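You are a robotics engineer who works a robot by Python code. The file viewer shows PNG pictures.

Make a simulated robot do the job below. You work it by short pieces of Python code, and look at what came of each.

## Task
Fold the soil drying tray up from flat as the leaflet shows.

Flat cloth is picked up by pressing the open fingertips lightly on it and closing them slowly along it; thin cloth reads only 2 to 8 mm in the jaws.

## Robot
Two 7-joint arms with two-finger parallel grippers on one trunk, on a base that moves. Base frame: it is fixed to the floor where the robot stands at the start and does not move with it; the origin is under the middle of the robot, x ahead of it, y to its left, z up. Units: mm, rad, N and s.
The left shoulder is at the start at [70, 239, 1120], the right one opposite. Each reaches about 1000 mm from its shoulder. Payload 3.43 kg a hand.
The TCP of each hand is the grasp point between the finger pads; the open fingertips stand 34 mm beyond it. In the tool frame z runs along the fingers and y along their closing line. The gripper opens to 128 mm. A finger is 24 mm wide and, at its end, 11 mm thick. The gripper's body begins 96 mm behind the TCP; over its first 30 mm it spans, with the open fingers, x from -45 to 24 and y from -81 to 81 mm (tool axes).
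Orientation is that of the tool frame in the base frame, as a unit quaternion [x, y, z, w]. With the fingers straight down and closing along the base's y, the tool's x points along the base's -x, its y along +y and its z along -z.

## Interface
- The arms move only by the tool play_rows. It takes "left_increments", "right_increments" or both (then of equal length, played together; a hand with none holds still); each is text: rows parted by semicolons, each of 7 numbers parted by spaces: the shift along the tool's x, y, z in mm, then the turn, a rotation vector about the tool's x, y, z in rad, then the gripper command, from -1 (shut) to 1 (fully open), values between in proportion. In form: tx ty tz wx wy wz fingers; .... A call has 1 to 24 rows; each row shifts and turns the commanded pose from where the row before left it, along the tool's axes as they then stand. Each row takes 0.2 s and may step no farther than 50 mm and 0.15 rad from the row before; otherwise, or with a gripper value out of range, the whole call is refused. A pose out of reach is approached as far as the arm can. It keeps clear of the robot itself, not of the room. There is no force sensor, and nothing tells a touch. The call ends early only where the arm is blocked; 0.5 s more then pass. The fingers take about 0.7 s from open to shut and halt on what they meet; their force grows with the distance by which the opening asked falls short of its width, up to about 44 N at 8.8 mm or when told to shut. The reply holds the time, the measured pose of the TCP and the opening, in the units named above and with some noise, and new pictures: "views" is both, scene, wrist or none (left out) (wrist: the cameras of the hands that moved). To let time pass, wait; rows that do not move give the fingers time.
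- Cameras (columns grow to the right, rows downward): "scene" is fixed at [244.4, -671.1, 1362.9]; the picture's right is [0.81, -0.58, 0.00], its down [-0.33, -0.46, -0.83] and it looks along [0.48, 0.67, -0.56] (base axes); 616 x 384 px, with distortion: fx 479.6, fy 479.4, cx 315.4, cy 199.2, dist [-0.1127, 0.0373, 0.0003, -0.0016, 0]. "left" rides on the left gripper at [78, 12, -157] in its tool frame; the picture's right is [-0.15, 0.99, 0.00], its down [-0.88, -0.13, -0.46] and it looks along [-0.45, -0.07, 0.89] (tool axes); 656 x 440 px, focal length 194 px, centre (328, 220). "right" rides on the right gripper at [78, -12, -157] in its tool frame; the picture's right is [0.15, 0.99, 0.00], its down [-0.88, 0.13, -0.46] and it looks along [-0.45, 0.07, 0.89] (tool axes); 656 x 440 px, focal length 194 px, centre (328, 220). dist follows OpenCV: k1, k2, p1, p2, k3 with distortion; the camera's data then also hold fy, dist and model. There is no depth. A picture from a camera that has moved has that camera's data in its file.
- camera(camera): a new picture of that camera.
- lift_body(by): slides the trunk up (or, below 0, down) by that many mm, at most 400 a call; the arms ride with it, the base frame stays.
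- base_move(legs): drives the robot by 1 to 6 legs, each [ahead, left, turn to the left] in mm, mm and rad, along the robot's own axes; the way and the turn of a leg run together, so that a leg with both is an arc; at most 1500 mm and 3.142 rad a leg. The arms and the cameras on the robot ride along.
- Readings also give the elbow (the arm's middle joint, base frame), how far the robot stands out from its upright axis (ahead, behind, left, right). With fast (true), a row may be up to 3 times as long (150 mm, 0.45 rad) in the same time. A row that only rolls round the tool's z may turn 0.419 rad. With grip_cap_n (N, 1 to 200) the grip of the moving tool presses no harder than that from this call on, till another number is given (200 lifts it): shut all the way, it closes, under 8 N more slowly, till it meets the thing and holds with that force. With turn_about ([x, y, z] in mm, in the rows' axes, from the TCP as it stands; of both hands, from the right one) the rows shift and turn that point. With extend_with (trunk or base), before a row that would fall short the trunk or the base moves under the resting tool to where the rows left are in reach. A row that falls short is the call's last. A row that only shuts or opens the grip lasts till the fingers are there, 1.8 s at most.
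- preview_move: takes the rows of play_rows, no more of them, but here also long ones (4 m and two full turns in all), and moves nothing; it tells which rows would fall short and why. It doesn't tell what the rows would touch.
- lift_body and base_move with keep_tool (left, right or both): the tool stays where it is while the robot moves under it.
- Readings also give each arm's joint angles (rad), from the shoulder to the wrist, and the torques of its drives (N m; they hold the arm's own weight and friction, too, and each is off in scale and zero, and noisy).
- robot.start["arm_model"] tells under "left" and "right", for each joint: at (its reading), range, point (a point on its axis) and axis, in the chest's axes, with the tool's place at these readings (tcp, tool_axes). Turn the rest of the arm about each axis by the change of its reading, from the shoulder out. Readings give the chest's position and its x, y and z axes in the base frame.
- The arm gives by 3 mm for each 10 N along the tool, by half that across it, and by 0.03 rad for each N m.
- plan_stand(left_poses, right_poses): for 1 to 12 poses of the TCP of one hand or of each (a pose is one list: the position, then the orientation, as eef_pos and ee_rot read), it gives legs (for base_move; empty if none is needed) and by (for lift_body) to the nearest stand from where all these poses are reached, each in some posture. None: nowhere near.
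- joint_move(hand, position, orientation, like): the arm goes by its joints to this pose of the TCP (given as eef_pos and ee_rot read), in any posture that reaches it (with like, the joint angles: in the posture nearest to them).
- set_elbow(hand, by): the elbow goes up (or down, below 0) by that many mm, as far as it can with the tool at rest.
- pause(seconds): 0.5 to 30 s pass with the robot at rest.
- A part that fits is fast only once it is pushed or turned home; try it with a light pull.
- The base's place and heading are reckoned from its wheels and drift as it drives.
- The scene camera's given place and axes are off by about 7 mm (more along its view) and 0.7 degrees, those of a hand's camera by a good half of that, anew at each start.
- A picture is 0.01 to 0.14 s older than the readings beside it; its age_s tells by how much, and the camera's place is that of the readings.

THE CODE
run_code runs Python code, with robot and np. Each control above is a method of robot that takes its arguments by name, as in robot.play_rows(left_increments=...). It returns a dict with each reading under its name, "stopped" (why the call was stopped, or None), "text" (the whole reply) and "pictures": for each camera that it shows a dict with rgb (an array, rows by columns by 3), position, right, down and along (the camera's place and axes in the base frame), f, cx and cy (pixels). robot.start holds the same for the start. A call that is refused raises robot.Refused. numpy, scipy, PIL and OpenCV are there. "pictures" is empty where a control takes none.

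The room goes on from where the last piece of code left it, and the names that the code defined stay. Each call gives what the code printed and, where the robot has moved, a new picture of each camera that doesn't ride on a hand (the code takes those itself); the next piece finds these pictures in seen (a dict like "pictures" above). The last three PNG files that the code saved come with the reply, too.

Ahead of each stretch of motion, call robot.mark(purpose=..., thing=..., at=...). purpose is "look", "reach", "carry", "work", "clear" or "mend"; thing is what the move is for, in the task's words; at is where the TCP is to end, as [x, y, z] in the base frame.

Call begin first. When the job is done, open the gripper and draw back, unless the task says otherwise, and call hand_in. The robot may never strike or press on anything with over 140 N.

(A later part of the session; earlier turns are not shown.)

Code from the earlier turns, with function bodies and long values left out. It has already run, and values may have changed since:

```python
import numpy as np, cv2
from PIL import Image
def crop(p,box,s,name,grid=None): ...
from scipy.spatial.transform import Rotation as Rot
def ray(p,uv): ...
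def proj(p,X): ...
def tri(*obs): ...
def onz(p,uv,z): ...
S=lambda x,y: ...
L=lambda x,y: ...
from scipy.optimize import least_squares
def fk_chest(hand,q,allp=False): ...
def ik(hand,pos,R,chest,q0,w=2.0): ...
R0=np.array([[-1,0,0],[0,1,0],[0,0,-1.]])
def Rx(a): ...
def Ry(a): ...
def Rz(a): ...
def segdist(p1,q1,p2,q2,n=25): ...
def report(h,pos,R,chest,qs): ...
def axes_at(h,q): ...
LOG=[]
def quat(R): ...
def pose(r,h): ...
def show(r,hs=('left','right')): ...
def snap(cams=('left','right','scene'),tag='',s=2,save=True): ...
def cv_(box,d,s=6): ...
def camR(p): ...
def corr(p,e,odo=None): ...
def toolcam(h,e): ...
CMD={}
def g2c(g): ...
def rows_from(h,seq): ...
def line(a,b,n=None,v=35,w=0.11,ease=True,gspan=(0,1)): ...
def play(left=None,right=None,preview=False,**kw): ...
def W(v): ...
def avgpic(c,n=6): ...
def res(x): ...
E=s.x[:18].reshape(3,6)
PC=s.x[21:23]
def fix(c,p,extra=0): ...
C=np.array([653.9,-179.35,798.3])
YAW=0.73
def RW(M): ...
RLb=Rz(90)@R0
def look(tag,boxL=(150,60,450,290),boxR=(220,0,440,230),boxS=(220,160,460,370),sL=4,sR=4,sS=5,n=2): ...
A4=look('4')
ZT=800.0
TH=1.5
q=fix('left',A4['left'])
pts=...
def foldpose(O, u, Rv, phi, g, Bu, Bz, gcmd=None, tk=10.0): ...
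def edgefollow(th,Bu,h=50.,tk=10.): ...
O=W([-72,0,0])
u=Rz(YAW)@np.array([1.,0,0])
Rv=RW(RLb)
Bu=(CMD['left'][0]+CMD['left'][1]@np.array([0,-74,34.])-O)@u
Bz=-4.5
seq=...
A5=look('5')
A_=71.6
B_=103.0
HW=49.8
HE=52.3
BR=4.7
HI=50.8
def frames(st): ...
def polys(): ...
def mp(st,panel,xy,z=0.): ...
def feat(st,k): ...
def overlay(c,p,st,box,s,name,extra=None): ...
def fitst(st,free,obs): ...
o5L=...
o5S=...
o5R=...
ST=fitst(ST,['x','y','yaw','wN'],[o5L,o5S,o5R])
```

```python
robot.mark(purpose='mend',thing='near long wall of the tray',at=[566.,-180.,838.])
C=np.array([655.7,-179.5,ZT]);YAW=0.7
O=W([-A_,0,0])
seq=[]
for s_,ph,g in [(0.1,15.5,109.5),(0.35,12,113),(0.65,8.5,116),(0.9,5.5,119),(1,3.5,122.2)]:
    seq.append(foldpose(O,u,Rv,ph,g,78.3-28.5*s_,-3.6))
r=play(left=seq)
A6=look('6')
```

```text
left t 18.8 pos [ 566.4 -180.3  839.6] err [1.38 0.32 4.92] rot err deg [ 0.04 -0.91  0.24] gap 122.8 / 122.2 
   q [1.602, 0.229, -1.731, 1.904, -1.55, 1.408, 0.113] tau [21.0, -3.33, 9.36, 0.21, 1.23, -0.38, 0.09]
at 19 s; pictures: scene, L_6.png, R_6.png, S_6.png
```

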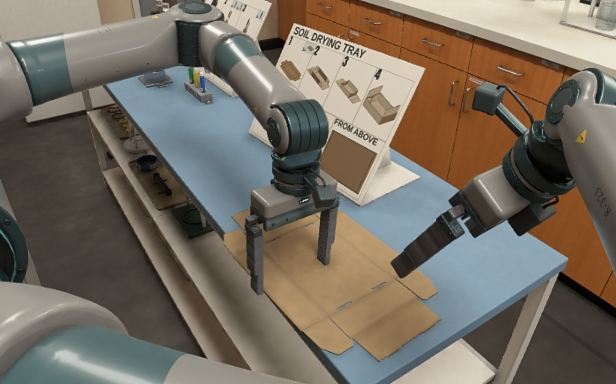

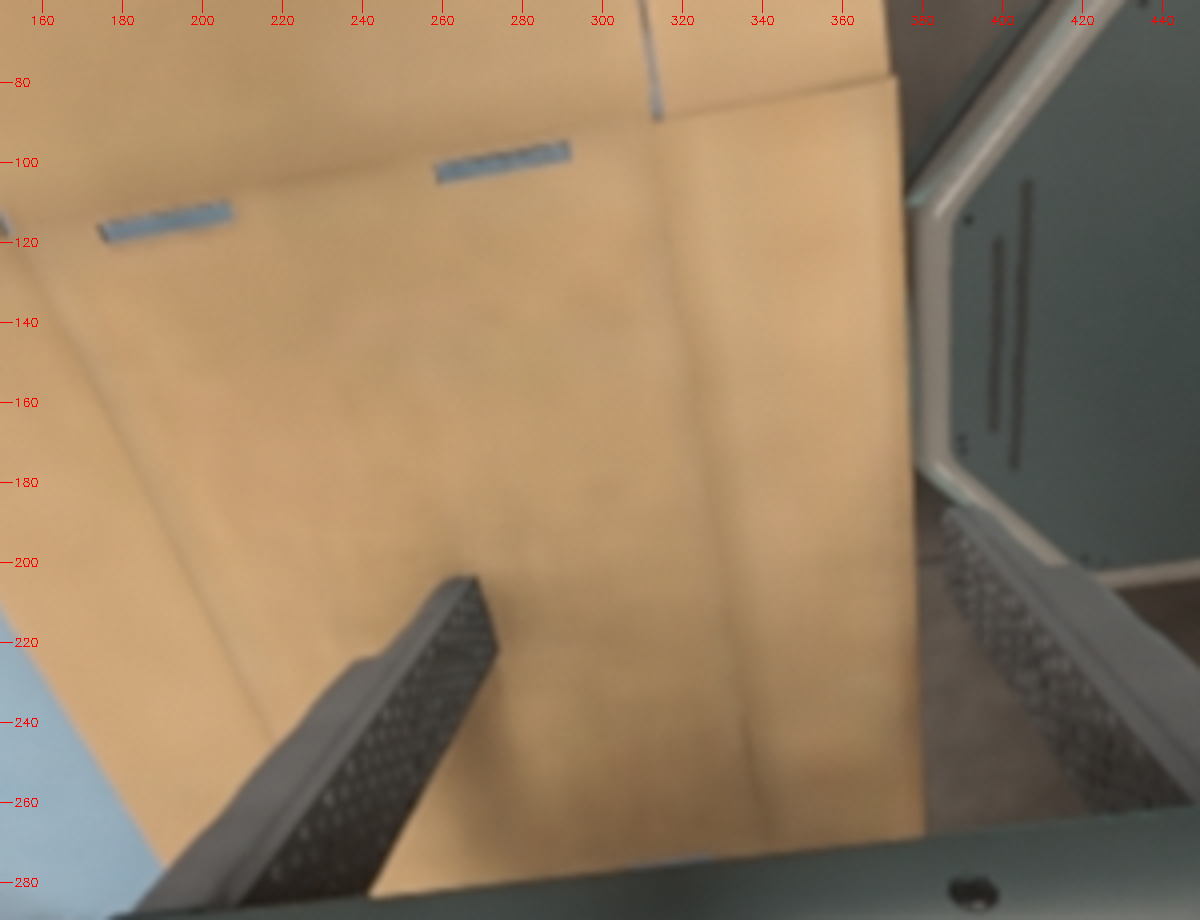

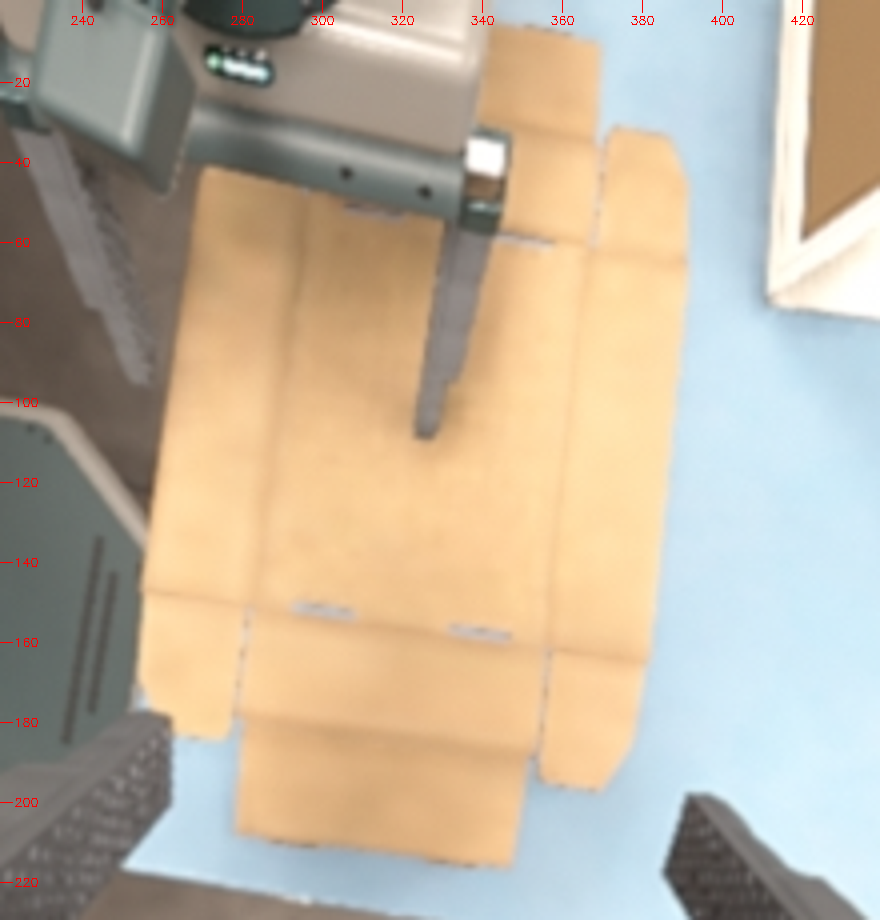

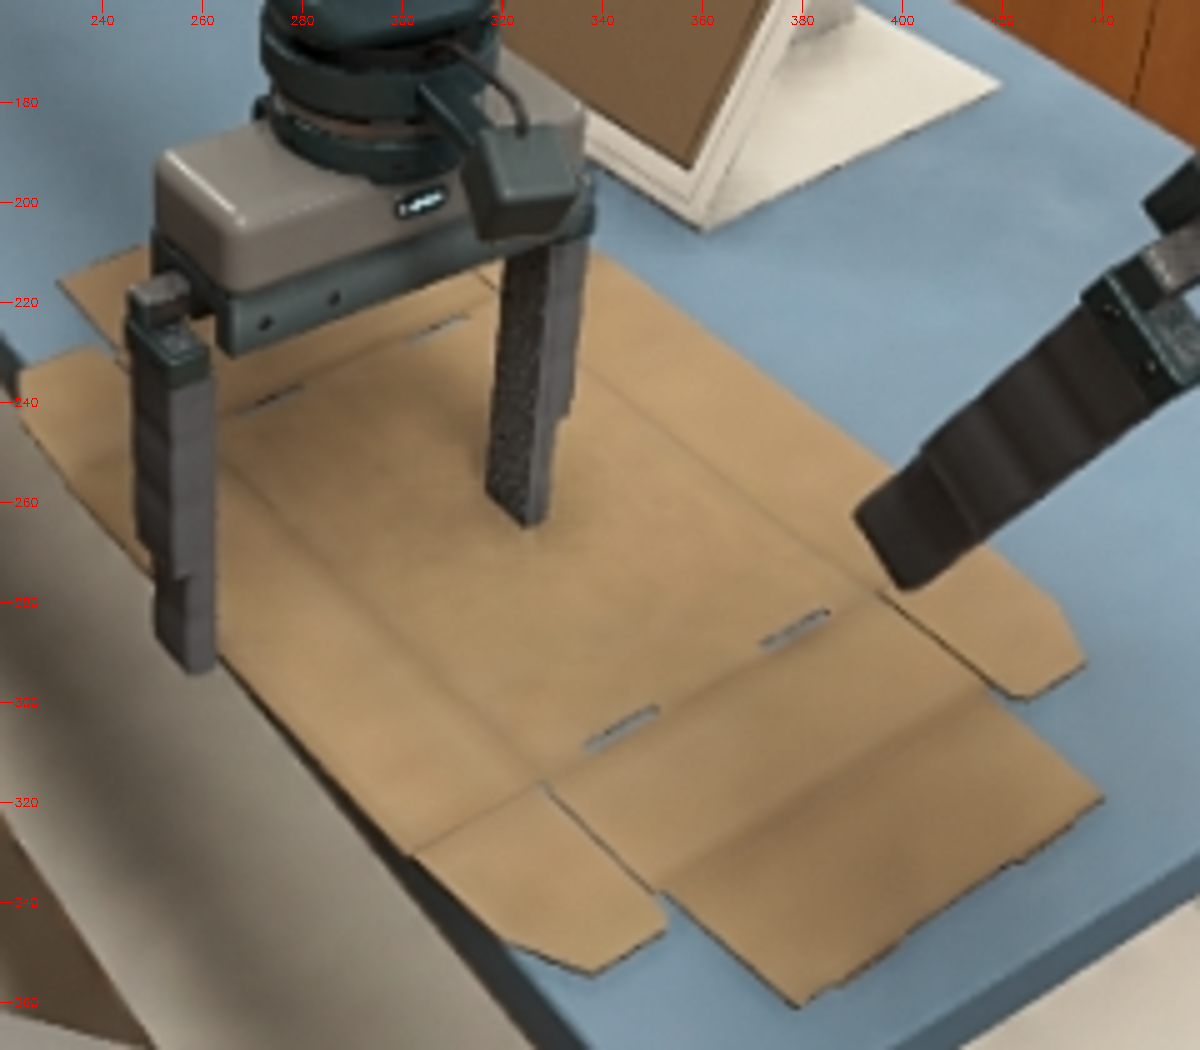

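```python
o6L=('left',A6['left'],cv_((150,60),dict(bRN=(657,121),wRN=(896,75),sRN=(503,162),sRF=(167,222),bRF=(3,236)),4))
o6S=('scene',A6['scene'],cv_((220,160),dict(bRN=(542,783),wRN=(410,857),iRN=(797,1008),iRF=(1106,798),eRN=(594,974),eRF=(1087,663),iLN=(56,282),bRF=(877,592),sRN=(622,728),sRF=(795,628),sLF=(438,329),sLN=(272,400)),5))
o6R=('right',A6['right'],cv_((220,0),dict(bRN=(248,606),bRF=(550,650),iRN=(235,833),iRF=(513,868),sRN=(324,611),sRF=(480,633),sLN=(372,213),wRN=(142,591),wRF=(650,662)),4))
for o in (o6L,o6S,o6R): fitst(ST,['x','y','yaw'],[o])
ST=fitst(ST,['x','y','yaw'],[o6L,o6S,o6R]);ST['wN']=0
p,R=pose(r,'left');g=r['left_finger_gap']
print('heel',p+R@[0,-g/2-10,34],'inner pad',p+R@[0,-g/2,34],'outer pad',p+R@[0,g/2,34],'crease',mp(ST,'wN',(0,0)),'edge',mp(ST,'wN',(-HW,0)))
```

```text
{'x': 629.9, 'y': -178.9, 'yaw': 1.1, 'wN': 0.7} rms px 0.49 max 0.9
{'x': 632.3, 'y': -181.1, 'yaw': 1.3, 'wN': 0.7} rms px 0.26 max 0.7
{'x': 631.8, 'y': -182.8, 'yaw': 1.1, 'wN': 0.7} rms px 0.32 max 0.6
{'x': 631.0, 'y': -180.0, 'yaw': 1.1, 'wN': 0.7} rms px 1.15 max 2.8
heel [ 636.18 -179.1   802.41] inner pad [ 626.19 -179.27  802.86] outer pad [ 503.53 -181.35  808.41] crease [ 559.43 -181.35  800.75] edge [ 509.64 -182.31  800.75]
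at 19 s; pictures: none, as the robot has not moved
```

```python
def ef(th,Bu,m,h=HW,tk=10.):
    t=np.radians(th);a=Bu+h*np.cos(t);b=h*np.sin(t);L=np.hypot(a,b)
    return np.degrees(np.arctan2(b,a)-np.arcsin(m/L)),np.sqrt(L*L-m*m)-tk
def fp(O,u,Rv,phi,g,Bu,Bz,gcmd=None):
    # as foldpose, but leaning outward the pad's corner is the lowest point
    if phi<0:Bz=Bz-10*np.sin(np.radians(phi))
    return foldpose(O,u,Rv,phi,g,Bu,Bz,gcmd)
C=np.array([631.5,-180.3,ZT]);YAW=1.1
O=W([-A_,0,0]);u=Rz(YAW)@np.array([1.,0,0]);Rv=RW(RLb)
robot.mark(purpose='work',thing='near long wall of the tray',at=[605.,-180.,852.])
Bz=-4.0
seq=[fp(O,u,Rv,-0.5,122.2,76,Bz),fp(O,u,Rv,-4.2,119,76,Bz),fp(O,u,Rv,-4.8,115.5,76,Bz)]
for th,Bu_,sh in [(0,72.5,1.2),(7,69.8,2.0),(18,68,2.6),(31,66.5,3.1),(45,65.2,3.5),(59,64,3.8),(73,63,4),(84,62.5,4),(90,62,4)]:
    ph,g=ef(th,Bu_,12);seq.append(fp(O+sh*u,u,Rv,ph+0.7,g,Bu_+0.5,Bz));print(th,round(ph,1),round(g,1))
r=play(left=seq,grip_cap_n=20)
A7=look('7')
```

```text
0 -5.6 111.7
7 -2.9 108.8
18 1.7 105.8
31 7.1 101.5
45 12.9 95.7
59 18.5 88.6
73 24.0 80.2
84 28.0 73.0
90 30.1 68.6
left t 21.8 pos [ 606.9 -180.8  852.9] err [ 1.15 -0.01  5.01] rot err deg [ 0.19 -0.71 -0.14] gap 74.1 / 68.6 
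   q [1.518, 0.161, -1.658, 1.381, -1.112, 1.641, -0.339] tau [21.19, -3.29, 7.39, -0.5, -0.19, -0.34, 0.04]
at 22 s; pictures: scene, L_7.png, R_7.png, S_7.png
```

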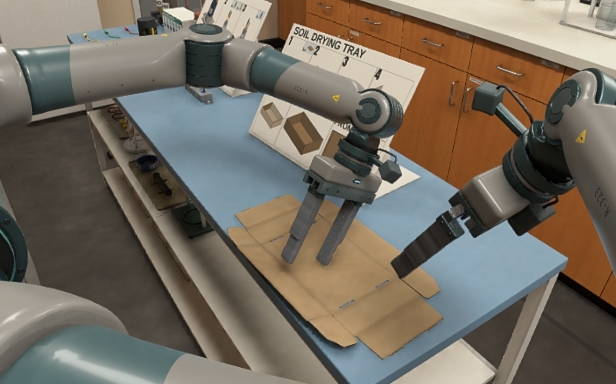

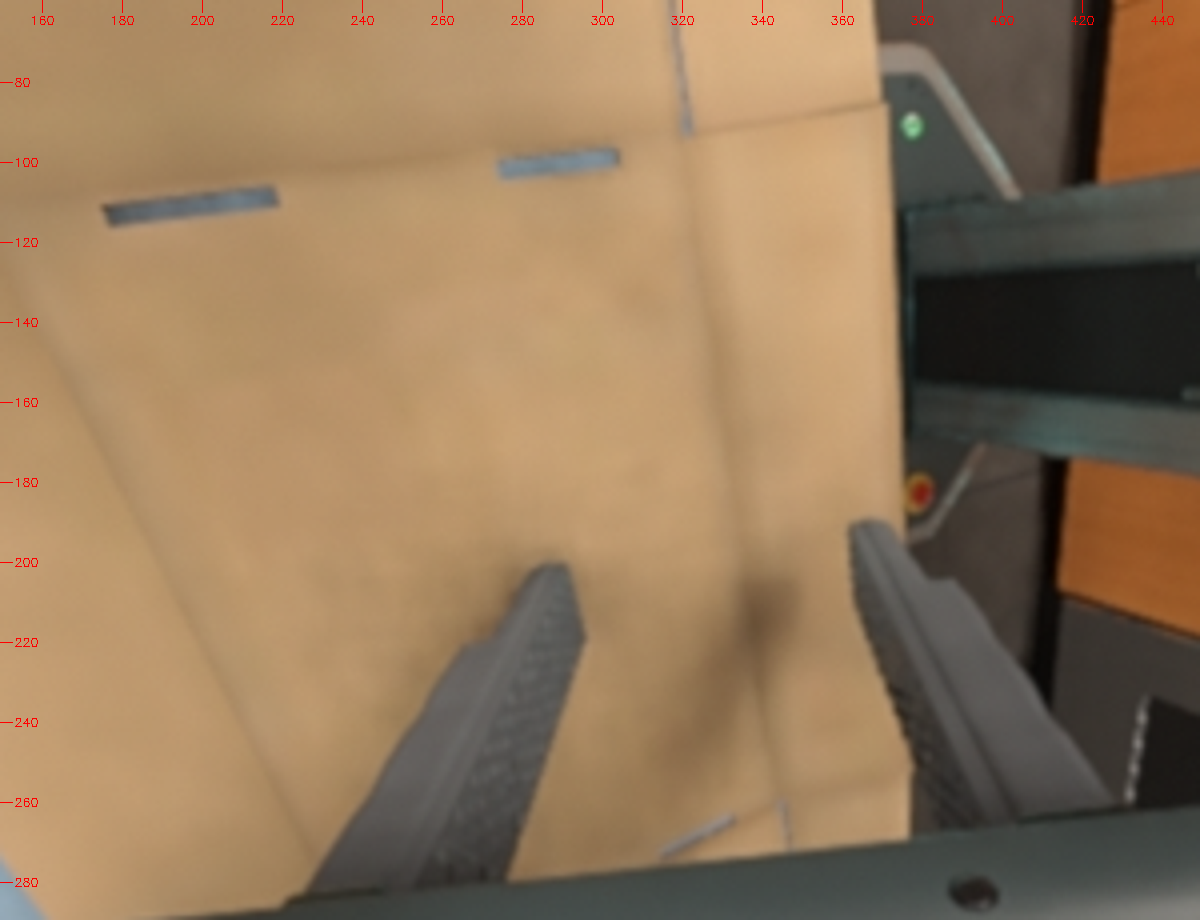

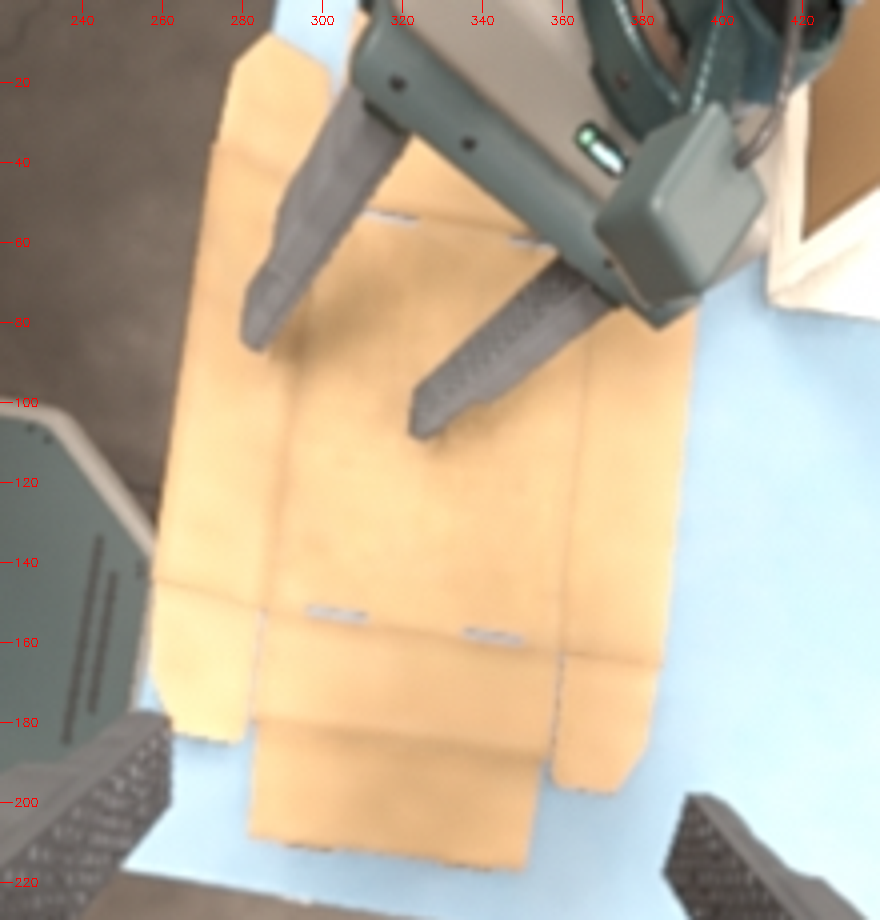

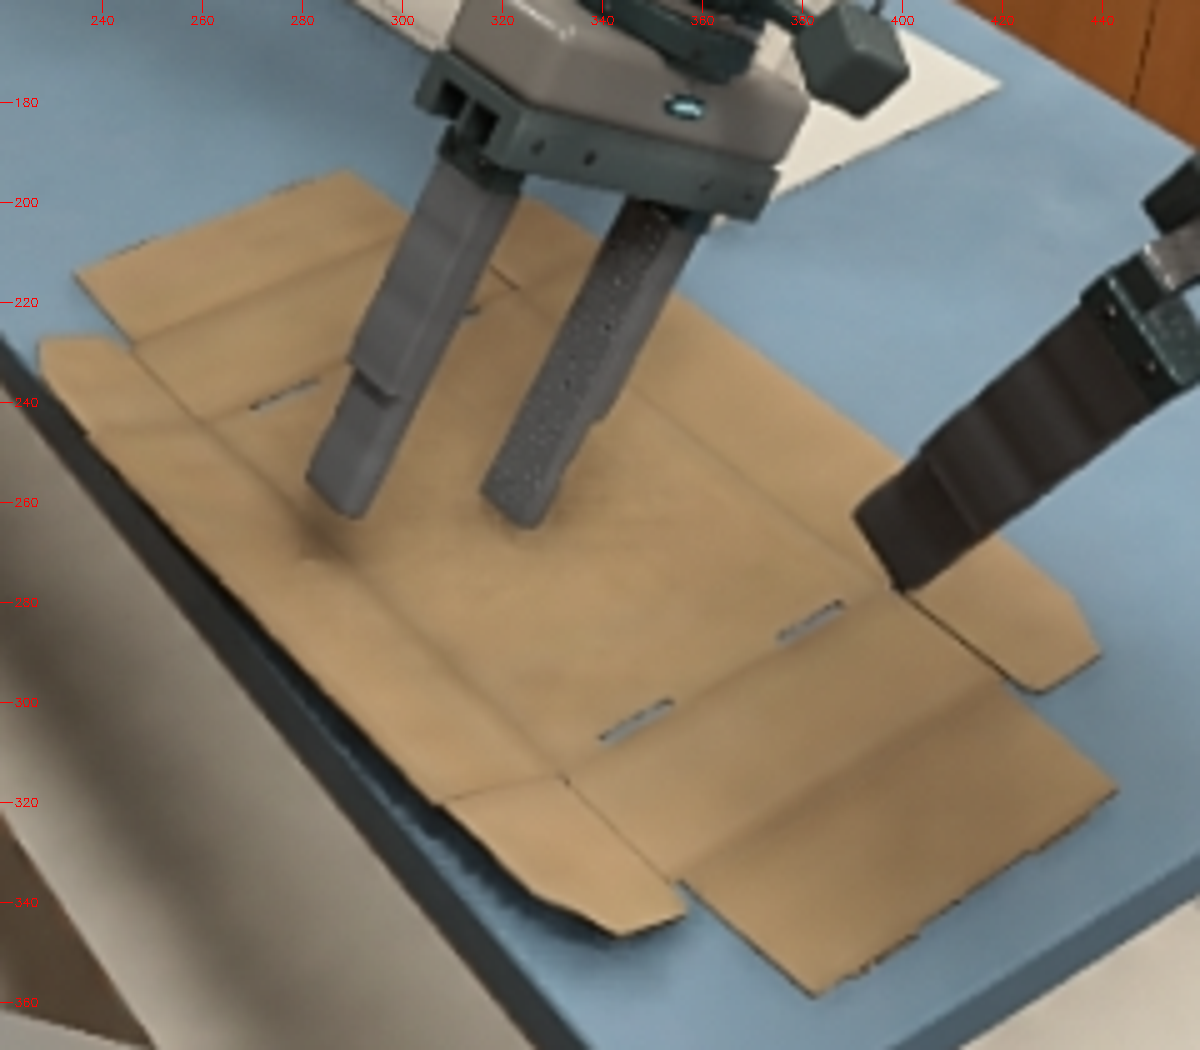

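```python
print(LOG[-1]['text'])
o7L=('left',A7['left'],cv_((150,60),dict(bRN=(689,134),wRN=(889,102),sRN=(559,164),sRF=(191,207),bLN=(783,802),sLN=(698,838)),4))
o7S=('scene',A7['scene'],cv_((220,160),dict(wRN=(440,804),iRN=(813,996),iRF=(1118,790),eRN=(620,937),eRF=(1102,654),iLN=(74,275),sRN=(636,721),sRF=(811,622),sLN=(285,395),wLN=(87,434),eLN=(40,339),bLF=(522,289),iLF=(349,169)),5))
o7R=('right',A7['right'],cv_((220,0),dict(bRN=(263,611),bRF=(562,654),iRN=(249,837),iRF=(527,871),sRN=(337,613),sRF=(493,636),sLN=(391,217),wRN=(152,579),wRF=(663,664),wLN=(213,145),eLN=(269,33)),4))
for o in (o7L,o7S,o7R): fitst(ST,['x','y','yaw','wN'],[o])
ST=fitst(ST,['x','y','yaw','wN','eRN','eLN'],[o7S,o7R])
overlay('scene',A7['scene'],ST,(220,160,460,370),5,'a.png')
```

```text
clock: 21.8
left_eef_pos: [606.9, -180.8, 852.9]
left_ee_rot: [0.689, -0.677, -0.183, 0.184]
left_finger_gap: 74.1
left_joint angles: [1.518, 0.161, -1.658, 1.381, -1.112, 1.641, -0.339]
left_joint torques: [21.19, -3.29, 7.39, -0.5, -0.19, -0.34, 0.04]
left_elbow: [578.2, 125.5, 1095.8]
right_eef_pos: [647.8, -409.0, 999.4]
right_ee_rot: [0.681, 0.684, 0.183, -0.184]
right_finger_gap: 128.0
right_joint angles: [1.78, 1.044, -1.625, 1.836, -1.065, 1.292, -0.815]
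right_joint torques: [18.34, -2.19, 8.7, -0.56, 0.3, -0.58, 0.22]
right_elbow: [387.5, -743.6, 1169.9]
left joints allow a turn about the tool's z of: [2.618, -3.84]
trunk travel left (down, up): [-601.0, 339.0]
robot x, y, heading: [83.0, -146.6, -0.002]
stands out: [708.0, 299.0, 345.0, 670.0]
chest position: [82.7, -151.6, 1121.6]
chest axes: [[1.0, -0.0002, -0.0035], [0.0002, 1.0, 0.0015], [0.0035, -0.0015, 1.0]]
{'x': 638.0, 'y': -179.8, 'yaw': 1.1, 'wN': 25.0} rms px 0.18 max 0.4
{'x': 638.8, 'y': -181.4, 'yaw': 1.1, 'wN': 21.6} rms px 0.34 max 0.9
{'x': 639.0, 'y': -183.2, 'yaw': 0.9, 'wN': 20.3} rms px 0.38 max 0.7
{'x': 638.8, 'y': -182.3, 'yaw': 1.0, 'wN': 21.1, 'eRN': 0.8, 'eLN': -0.4} rms px 0.5 max 1.1
at 22 s; pictures: a.png
```

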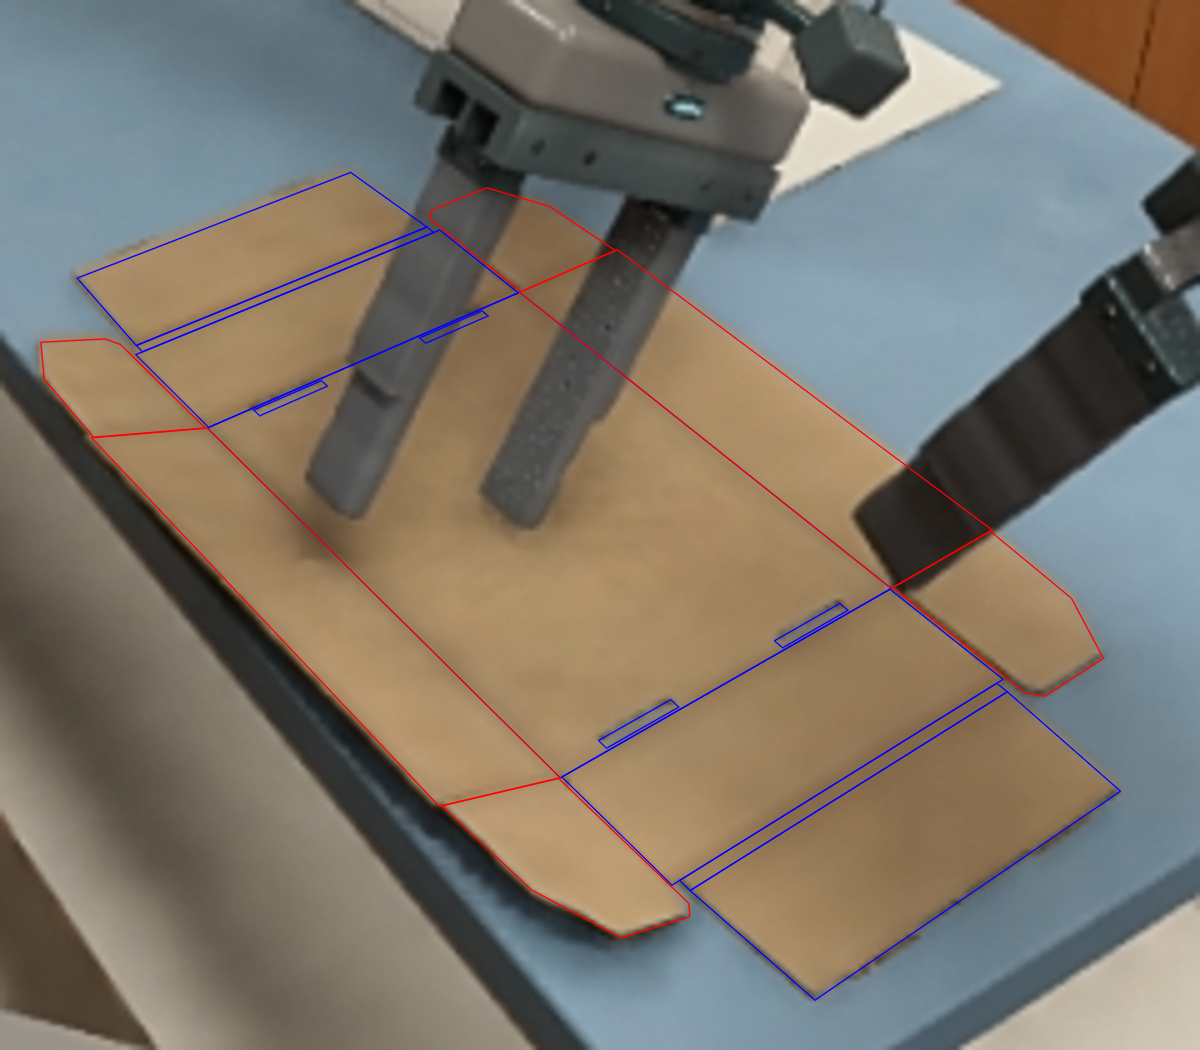

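```python
pl=avgpic('left',3)
q=toolcam('left',E[0]);q['cx']+=PC[0];q['cy']+=PC[1]
box=(260,170,400,240);s_=9
a=np.array(Image.fromarray(pl['rgb']).crop(box).resize((140*s_,70*s_),Image.BICUBIC))
for g,col in ((68.6,(255,0,0)),(74.1,(0,255,0))):
    for uv in (proj(q,[(sx*12,sy*g/2,34) for sx in(-1,1) for sy in (-1,1)])-np.array(box[:2])+.5)*s_: cv2.circle(a,tuple(int(v) for v in uv),3,col,-1)
Image.fromarray(a).save('a.png')
for L_ in LOG: print(L_['clock'],L_['left_finger_gap'],L_['left_joint torques'],L_['chest position'])
import inspect
print([m for m in dir(robot) if not m.startswith('_')])
```

```text
13.5 128.1 [26.24, -2.42, 11.98, -1.02, -0.08, -0.18, 0.18] [82.7, -151.5, 1120.7]
15.1 128.0 [22.03, -3.16, 9.2, -0.67, 0.44, -0.32, 0.14] [82.2, -151.4, 1120.9]
17.4 106.3 [24.19, -2.07, 9.17, -1.62, -0.36, -0.32, 0.12] [84.4, -151.5, 1122.4]
18.8 122.8 [21.0, -3.33, 9.36, 0.21, 1.23, -0.38, 0.09] [82.9, -150.5, 1120.2]
21.8 74.1 [21.19, -3.29, 7.39, -0.5, -0.19, -0.34, 0.04] [82.7, -151.6, 1121.6]
['Refused', 'start']
at 22 s; pictures: a.png
```

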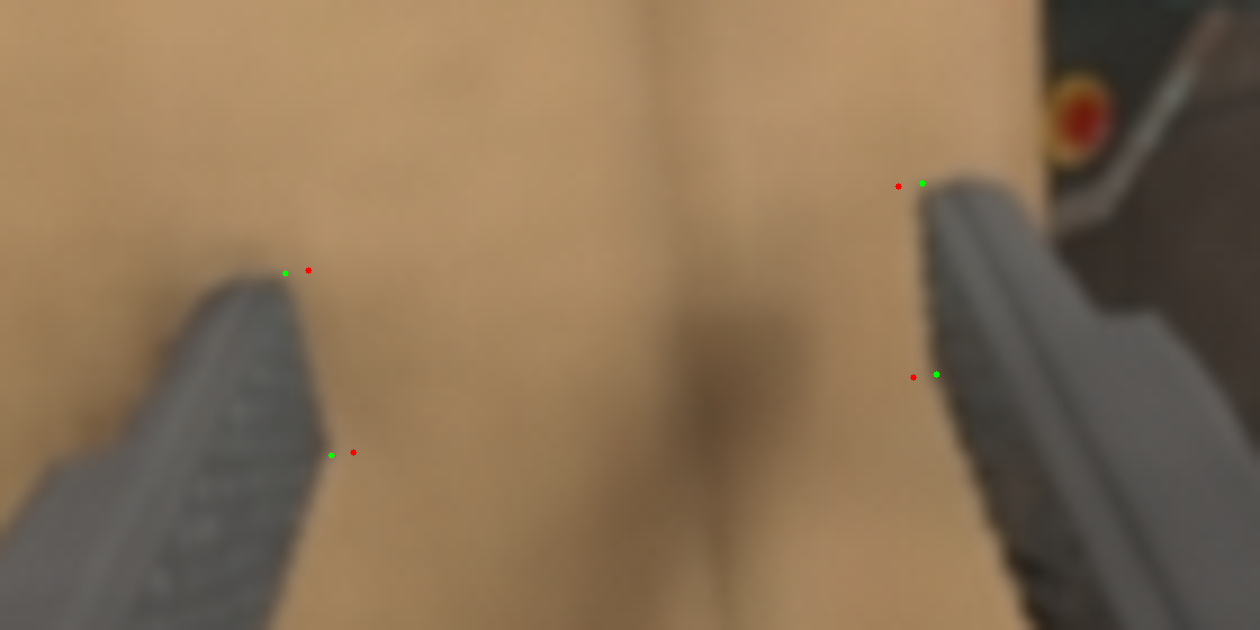

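```python
from scipy.interpolate import PchipInterpolator,CubicHermiteSpline
from scipy.spatial import cKDTree
def spline(start,wps):
    # wps: list of (rows from the start, pose); smooth path at rest at both ends
    ts=[0]+[w[0] for w in wps];ps=[start]+[w[1] for w in wps]
    Rr=ps[len(ps)//2][1]
    V=np.array([np.r_[p[0],Rot.from_matrix(p[1]@Rr.T).as_rotvec()] for p in ps])
    if len(ts)>2:
        d=PchipInterpolator(ts,V).derivative()(ts)
    else: d=np.zeros_like(V)
    d[0]=0.5*(V[1]-V[0])/(ts[1]-ts[0]);d[-1]=0.3*(V[-1]-V[-2])/(ts[-1]-ts[-2])
    f=CubicHermiteSpline(ts,V,d);out=[]
    for t in range(1,ts[-1]+1):
        v=f(t);out.append((v[:3],Rot.from_rotvec(v[3:]).as_matrix()@Rr,float(np.interp(t,ts,[p[2] for p in ps]))))
    return out
def boxpts(lo,hi,st=8):
    ax=[np.linspace(l,h,max(2,int((h-l)/st)+1)) for l,h in zip(lo,hi)]
    G=np.array(np.meshgrid(*ax,indexing='ij')).reshape(3,-1).T
    m=np.zeros(len(G),bool)
    for i in range(3): m|=np.isclose(G[:,i],lo[i])|np.isclose(G[:,i],hi[i])
    return G[m]
def handpts(h,ps,fingers_only=False):
    p,R,g=ps;sy=1 if h=='left' else -1;L=[]
    for s in (-1,1):
        for lo,hi in (((-12,g/2,-6),(12,g/2+11,34)),((-12,g/2,-96),(12,g/2+17,-6))):
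            B=boxpts(lo,hi,4);B[:,1]*=s;L.append(B)
    if not fingers_only:
        L.append(boxpts((-47,-82,-165),(28,82,-96)));L.append(boxpts((58,12*sy-24,-205),(112,12*sy+24,-146)));L.append(boxpts((30,-15,-185),(60,15,-160)))
        a=np.linspace(0,2*np.pi,32);L.append(np.array([(50*np.cos(t),50*np.sin(t),z) for t in a for z in np.arange(-290,-160,10)]))
    return np.vstack(L)@R.T+p
def check(left=None,right=None,chest=np.array([83,-151.5,1121.]),verbose=True):
    n=max(len(left or []),len(right or []));out=[]
    Ls=list(left or [CMD['left']]);Rs=list(right or [CMD['right']])
    Ls+=[Ls[-1]]*(n-len(Ls));Rs+=[Rs[-1]]*(n-len(Rs))
    pl,pr=CMD['left'],CMD['right']
    for i,(a,b) in enumerate(zip(Ls,Rs)):
        A=handpts('left',a);B=handpts('right',b);d=cKDTree(A).query(B)[0].min()
        st=[(np.linalg.norm(x[0]-y[0]),Rot.from_matrix(x[1]@y[1].T).magnitude()) for x,y in ((a,pl),(b,pr))]
        pl,pr=a,b
        if verbose:print(i+1,'gap hands',round(d),'| L',a[0].round(0),'zmin',round(A[:,2].min()-ZT,1),'step',round(st[0][0]),round(st[0][1],3),'| R',b[0].round(0),'zmin',round(B[:,2].min()-ZT,1),'step',round(st[1][0]),round(st[1][1],3))
def at(point,R,tool,g):return (np.array(point,float)-R@np.array(tool,float),R,g)
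C=np.array([638.5,-181.0,ZT]);YAW=1.05
RH=RW(Rx(30)@Rz(-90)@R0)
holdR=lambda x,y,z,g=24:at(W([x,y,z]),RH,(-12,0,34),g)
RP=RW(Ry(-25)@RLb)
Kp=lambda uu,z,y=14:at(W([-A_+uu,y,z]),RP,(0,-10.5,34),0)
sl=spline(CMD['left'],[(3,(np.array([590,-174,882.]),RW(Ry(15)@RLb),40)),(9,Kp(-58,36)),(12,Kp(-47,7))])
sr=spline(CMD['right'],[(3,(CMD['right'][0]+[0,25,-10],CMD['right'][1],100)),(10,holdR(0,-22,25)),(12,holdR(0,-10,4)),(14,holdR(0,-10,TH-4.3))])
check(sl,sr);play(sl,sr,preview=True)
```

```text
1 gap hands 91 | L [ 602. -179.  859.] zmin 10.6 step 12 0.069 | R [ 648. -403.  998.] zmin 162.1 step 6 0.0
2 gap hands 97 | L [ 597. -176.  874.] zmin 29.8 step 16 0.1 | R [ 648. -395.  994.] zmin 158.8 step 9 0.0
3 gap hands 93 | L [ 590. -174.  882.] zmin 41.1 step 10 0.106 | R [ 648. -384.  990.] zmin 154.3 step 12 0.0
4 gap hands 82 | L [ 577. -173.  881.] zmin 43.7 step 13 0.122 | R [ 648. -367.  980.] zmin 144.9 step 20 0.001
5 gap hands 72 | L [ 556. -172.  879.] zmin 45.0 step 21 0.149 | R [ 646. -341.  964.] zmin 128.6 step 31 0.002
6 gap hands 67 | L [ 532. -171.  876.] zmin 39.1 step 24 0.154 | R [ 645. -310.  943.] zmin 107.7 step 37 0.003
7 gap hands 84 | L [ 509. -170.  872.] zmin 34.4 step 23 0.137 | R [ 643. -278.  920.] zmin 84.6 step 40 0.003
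8 gap hands 82 | L [ 492. -170.  867.] zmin 30.5 step 18 0.098 | R [ 641. -248.  897.] zmin 61.5 step 38 0.003
9 gap hands 66 | L [ 485. -170.  862.] zmin 26.9 step 8 0.038 | R [ 640. -224.  876.] zmin 40.9 step 32 0.002
10 gap hands 55 | L [ 487. -170.  853.] zmin 17.7 step 10 0.0 | R [ 639. -210.  860.] zmin 25.0 step 22 0.001
11 gap hands 46 | L [ 492. -170.  841.] zmin 5.6 step 13 0.0 | R [ 639. -201.  848.] zmin 12.6 step 15 0.0
12 gap hands 42 | L [ 496. -170.  833.] zmin -2.1 step 8 0.0 | R [ 639. -198.  839.] zmin 4.0 step 9 0.0
13 gap hands 44 | L [ 496. -170.  833.] zmin -2.1 step 0 0.0 | R [ 639. -198.  835.] zmin -0.4 step 4 0.0
14 gap hands 44 | L [ 496. -170.  833.] zmin -2.1 step 0 0.0 | R [ 639. -198.  833.] zmin -2.8 step 2 0.0
every row is in reach
at 22 s; pictures: scene
```

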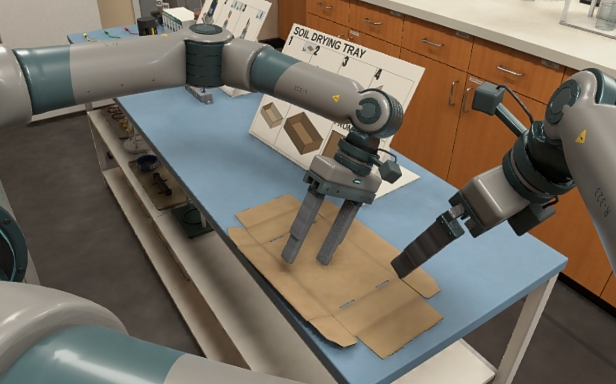

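```python
sl=spline(CMD['left'],[(3,(np.array([590,-174,882.]),RW(Ry(16)@RLb),40)),(10,Kp(-58,36,18)),(13,Kp(-47,7,18))])
sr=spline(CMD['right'],[(3,(CMD['right'][0]+[0,25,-10],CMD['right'][1],100)),(10,holdR(0,-22,25)),(12,holdR(0,-10,4)),(14,holdR(0,-10,TH-4.0))])
robot.mark(purpose='mend',thing='near long wall of the tray',at=[float(v) for v in sl[-1][0]])
r=play(sl,sr,grip_cap_n=200)
A8=look('8',boxL=(100,20,460,290),boxR=(140,20,500,290),boxS=(200,150,460,370),sL=3,sR=3)
```

```text
left t 25.0 pos [ 494.3 -165.6  835.5] err [-1.41  0.01  2.12] rot err deg [-0.01  0.07  0.11] gap 0.1 / 0.0 
   q [1.693, 0.08, -1.925, 2.368, -2.054, 1.552, 0.799] tau [21.75, -1.01, 9.39, -0.78, -0.52, 0.51, 0.23]
right t 25.0 pos [ 639.3 -197.7  838. ] err [ 0.5  -0.1   5.06] rot err deg [ 0.23 -0.01 -0.05] gap 24.1 / 24.0 
   q [1.567, 0.644, -1.787, 1.913, -1.449, 0.871, -0.403] tau [18.52, -0.37, 6.2, 0.54, -0.08, -0.07, 0.09]
at 25 s; pictures: scene, L_8.png, R_8.png, S_8.png
```

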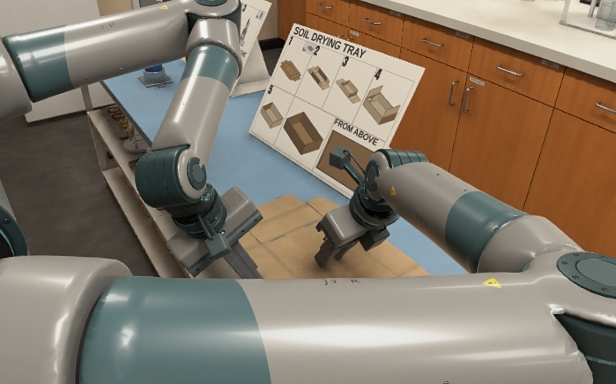

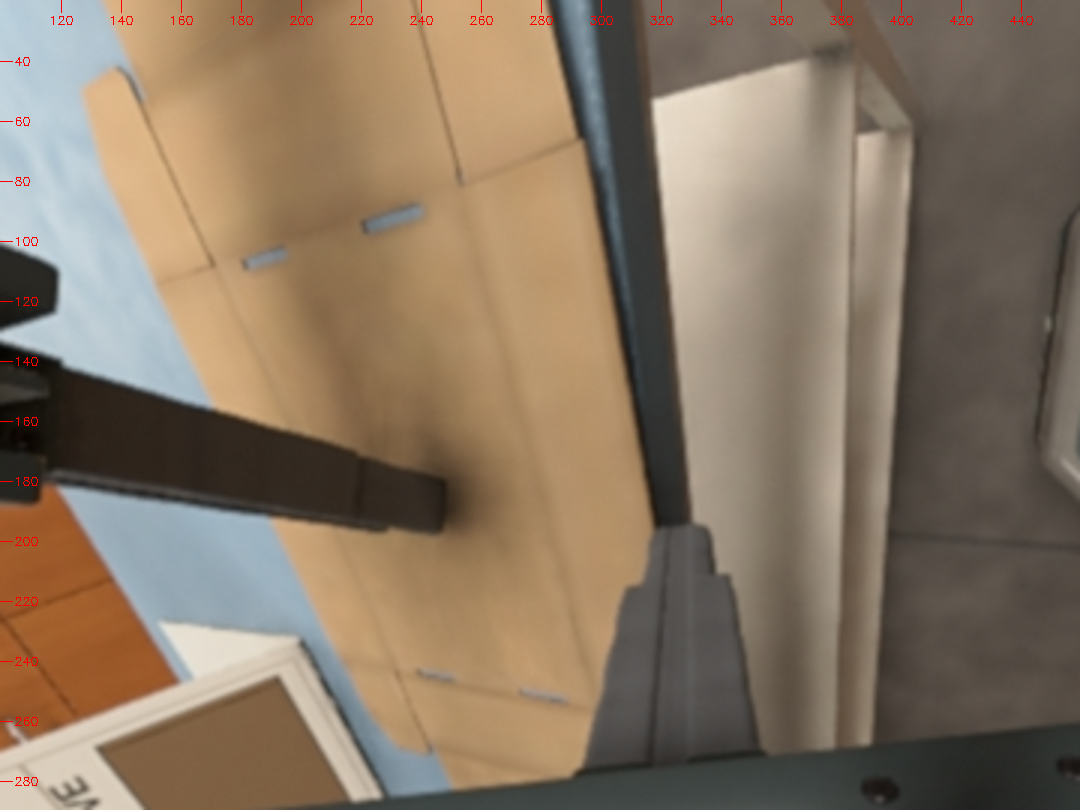

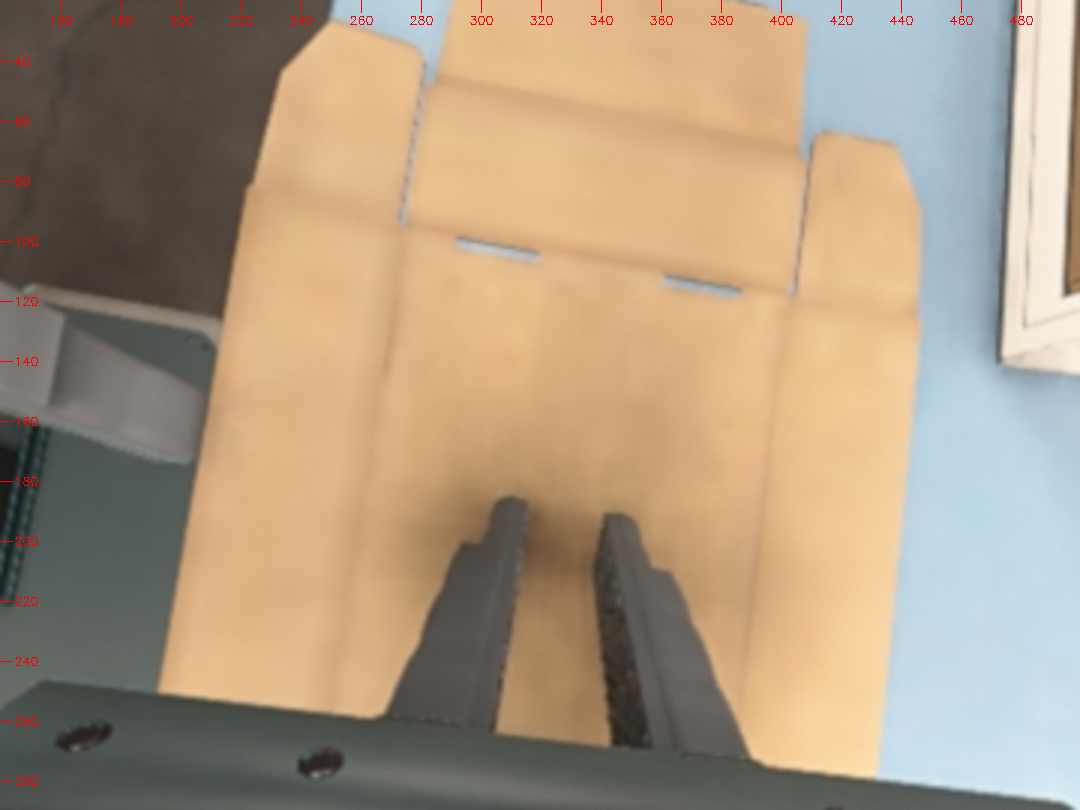

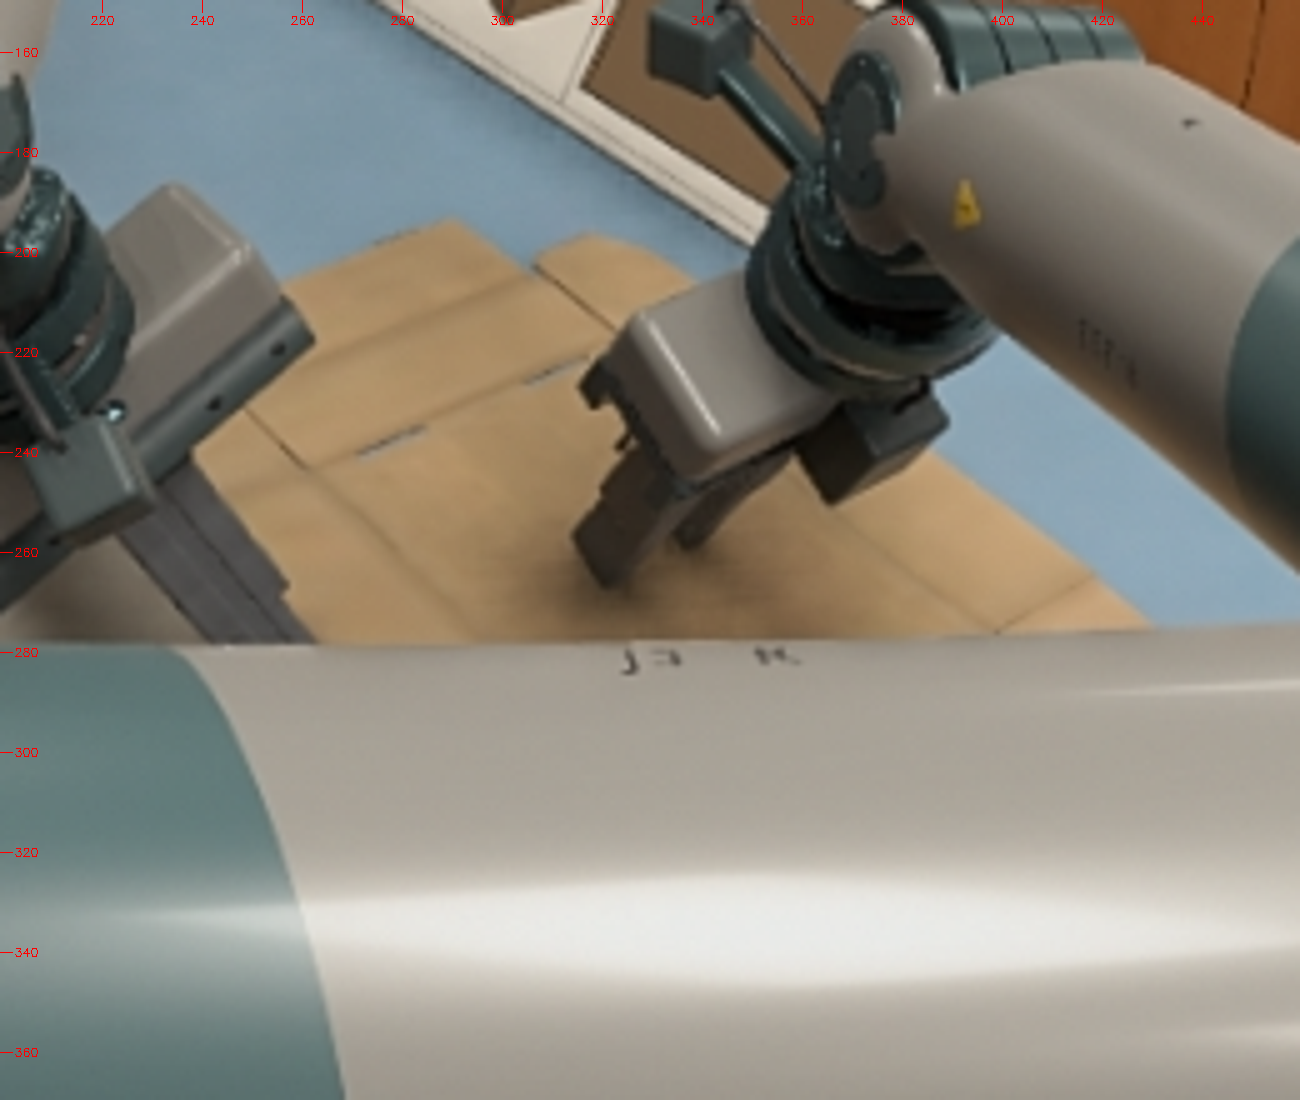

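```python
o8L=('left',A8['left'],cv_((100,20),dict(bRN=(461,183),wRN=(585,138),sRN=(393,219),sRF=(265,258),bRF=(214,265),eRF=(82,91),sLN=(544,695),sLF=(435,675),bLF=(398,673)),3))
o8R=('right',A8['right'],cv_((140,20),dict(bLN=(403,223),bLF=(795,294),sLN=(498,250),sLF=(703,286),wLN=(247,186),eLN=(331,18),eLF=(897,145),wLF=(921,316),iLF=(808,18),cLN=(281,70)),3))
for o in (o8L,o8R): fitst(ST,['x','y','yaw','wN'],[o])
ST=fitst(ST,['x','y','yaw','wN'],[o8L,o8R])
p,R=pose(r,'left');print('K',p+R@[0,-10.5,34],'edge',mp(ST,'wN',(-HW,18)))
p,R=pose(r,'right');print('hold',p+R@[-12,0,34])
def resync(h,k=0.6):
    p,R=pose(r,h);CMD[h][0]=CMD[h][0]+k*(p-CMD[h][0]);CMD[h][1]=Rot.from_rotvec(k*0.7*Rot.from_matrix(R@CMD[h][1].T).as_rotvec()).as_matrix()@CMD[h][1]
resync('left',0.7)
```

```text
{'x': 640.5, 'y': -180.9, 'yaw': 1.0, 'wN': 6.5, 'eRN': 0.8, 'eLN': -0.4} rms px 0.35 max 0.6
{'x': 640.0, 'y': -180.1, 'yaw': 0.9, 'wN': 9.1, 'eRN': 0.8, 'eLN': -0.4} rms px 0.49 max 1.2
{'x': 640.1, 'y': -180.5, 'yaw': 0.9, 'wN': 9.1, 'eRN': 0.8, 'eLN': -0.4} rms px 0.55 max 1.6
K [ 518.15 -165.12  809.09] edge [ 519.04 -164.41  808.63]
hold [ 639.19 -190.95  802.58]
at 25 s; pictures: none, as the robot has not moved
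```

```python
C=np.array([640.1,-180.5,ZT]);YAW=0.95
yp=16.5
def wallK(th,rr,off=0.75):
    t=np.radians(th);return -rr*np.cos(t)-off*np.sin(t),0.75+rr*np.sin(t)-off*np.cos(t)
Ks=[(-50.4,1.5),(-45.8,2.0),(-43.1,6.3),(-39.9,11),(-34.9,15.2),(-28.7,19.3),(-21.7,24.7)]+[wallK(t,rr) for t,rr in [(65,32),(77,33),(89,34),(101,35),(113,35),(124,35),(134,35),(140,35)]]
sl=[Kp(a,b,yp) for a,b in Ks]
check(sl,None)
robot.mark(purpose='work',thing='near long wall of the tray',at=[float(v) for v in sl[-1][0]])
r=play(sl)
A9=look('9',boxL=(100,20,460,290),boxR=(140,20,500,290),boxS=(200,150,460,370),sL=3,sR=3)
```

```text
1 gap hands 45 | L [ 494. -166.  828.] zmin -7.6 step 7 0.001 | R [ 639. -198.  833.] zmin -2.5 step 0 0.0
2 gap hands 43 | L [ 499. -166.  828.] zmin -7.1 step 5 0.0 | R [ 639. -198.  833.] zmin -2.5 step 0 0.0
3 gap hands 43 | L [ 501. -166.  833.] zmin -2.8 step 5 0.0 | R [ 639. -198.  833.] zmin -2.5 step 0 0.0
4 gap hands 44 | L [ 504. -166.  837.] zmin 1.9 step 6 0.0 | R [ 639. -198.  833.] zmin -2.5 step 0 0.0
5 gap hands 44 | L [ 509. -166.  842.] zmin 6.1 step 7 0.0 | R [ 639. -198.  833.] zmin -2.5 step 0 0.0
6 gap hands 45 | L [ 516. -166.  846.] zmin 10.2 step 7 0.0 | R [ 639. -198.  833.] zmin -2.5 step 0 0.0
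7 gap hands 46 | L [ 523. -166.  851.] zmin 15.6 step 9 0.0 | R [ 639. -198.  833.] zmin -2.5 step 0 0.0
8 gap hands 45 | L [ 530. -166.  856.] zmin 20.3 step 9 0.0 | R [ 639. -198.  833.] zmin -2.5 step 0 0.0
9 gap hands 39 | L [ 536. -166.  859.] zmin 23.6 step 7 0.0 | R [ 639. -198.  833.] zmin -2.5 step 0 0.0
10 gap hands 32 | L [ 543. -166.  861.] zmin 25.6 step 7 0.0 | R [ 639. -198.  833.] zmin -2.5 step 0 0.0
11 gap hands 25 | L [ 550. -166.  862.] zmin 26.2 step 7 0.0 | R [ 639. -198.  833.] zmin -2.5 step 0 0.0
12 gap hands 20 | L [ 557. -165.  860.] zmin 24.2 step 7 0.0 | R [ 639. -198.  833.] zmin -2.5 step 0 0.0
13 gap hands 16 | L [ 563. -165.  857.] zmin 21.1 step 7 0.0 | R [ 639. -198.  833.] zmin -2.5 step 0 0.0
14 gap hands 13 | L [ 568. -165.  853.] zmin 17.4 step 6 0.0 | R [ 639. -198.  833.] zmin -2.5 step 0 0.0
15 gap hands 12 | L [ 571. -165.  850.] zmin 14.7 step 4 0.0 | R [ 639. -198.  833.] zmin -2.5 step 0 0.0
left t 28.4 pos [ 570.6 -165.2  849.9] err [-0.08 -0.01 -0.3 ] rot err deg [0.17 0.09 0.07] gap 0.1 / 0 
   q [1.733, 0.176, -1.909, 2.204, -2.016, 1.443, 0.555] tau [23.13, -1.79, 10.97, -1.44, -0.63, 0.07, 0.17]
at 28 s; pictures: scene, L_9.png, R_9.png, S_9.png
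```

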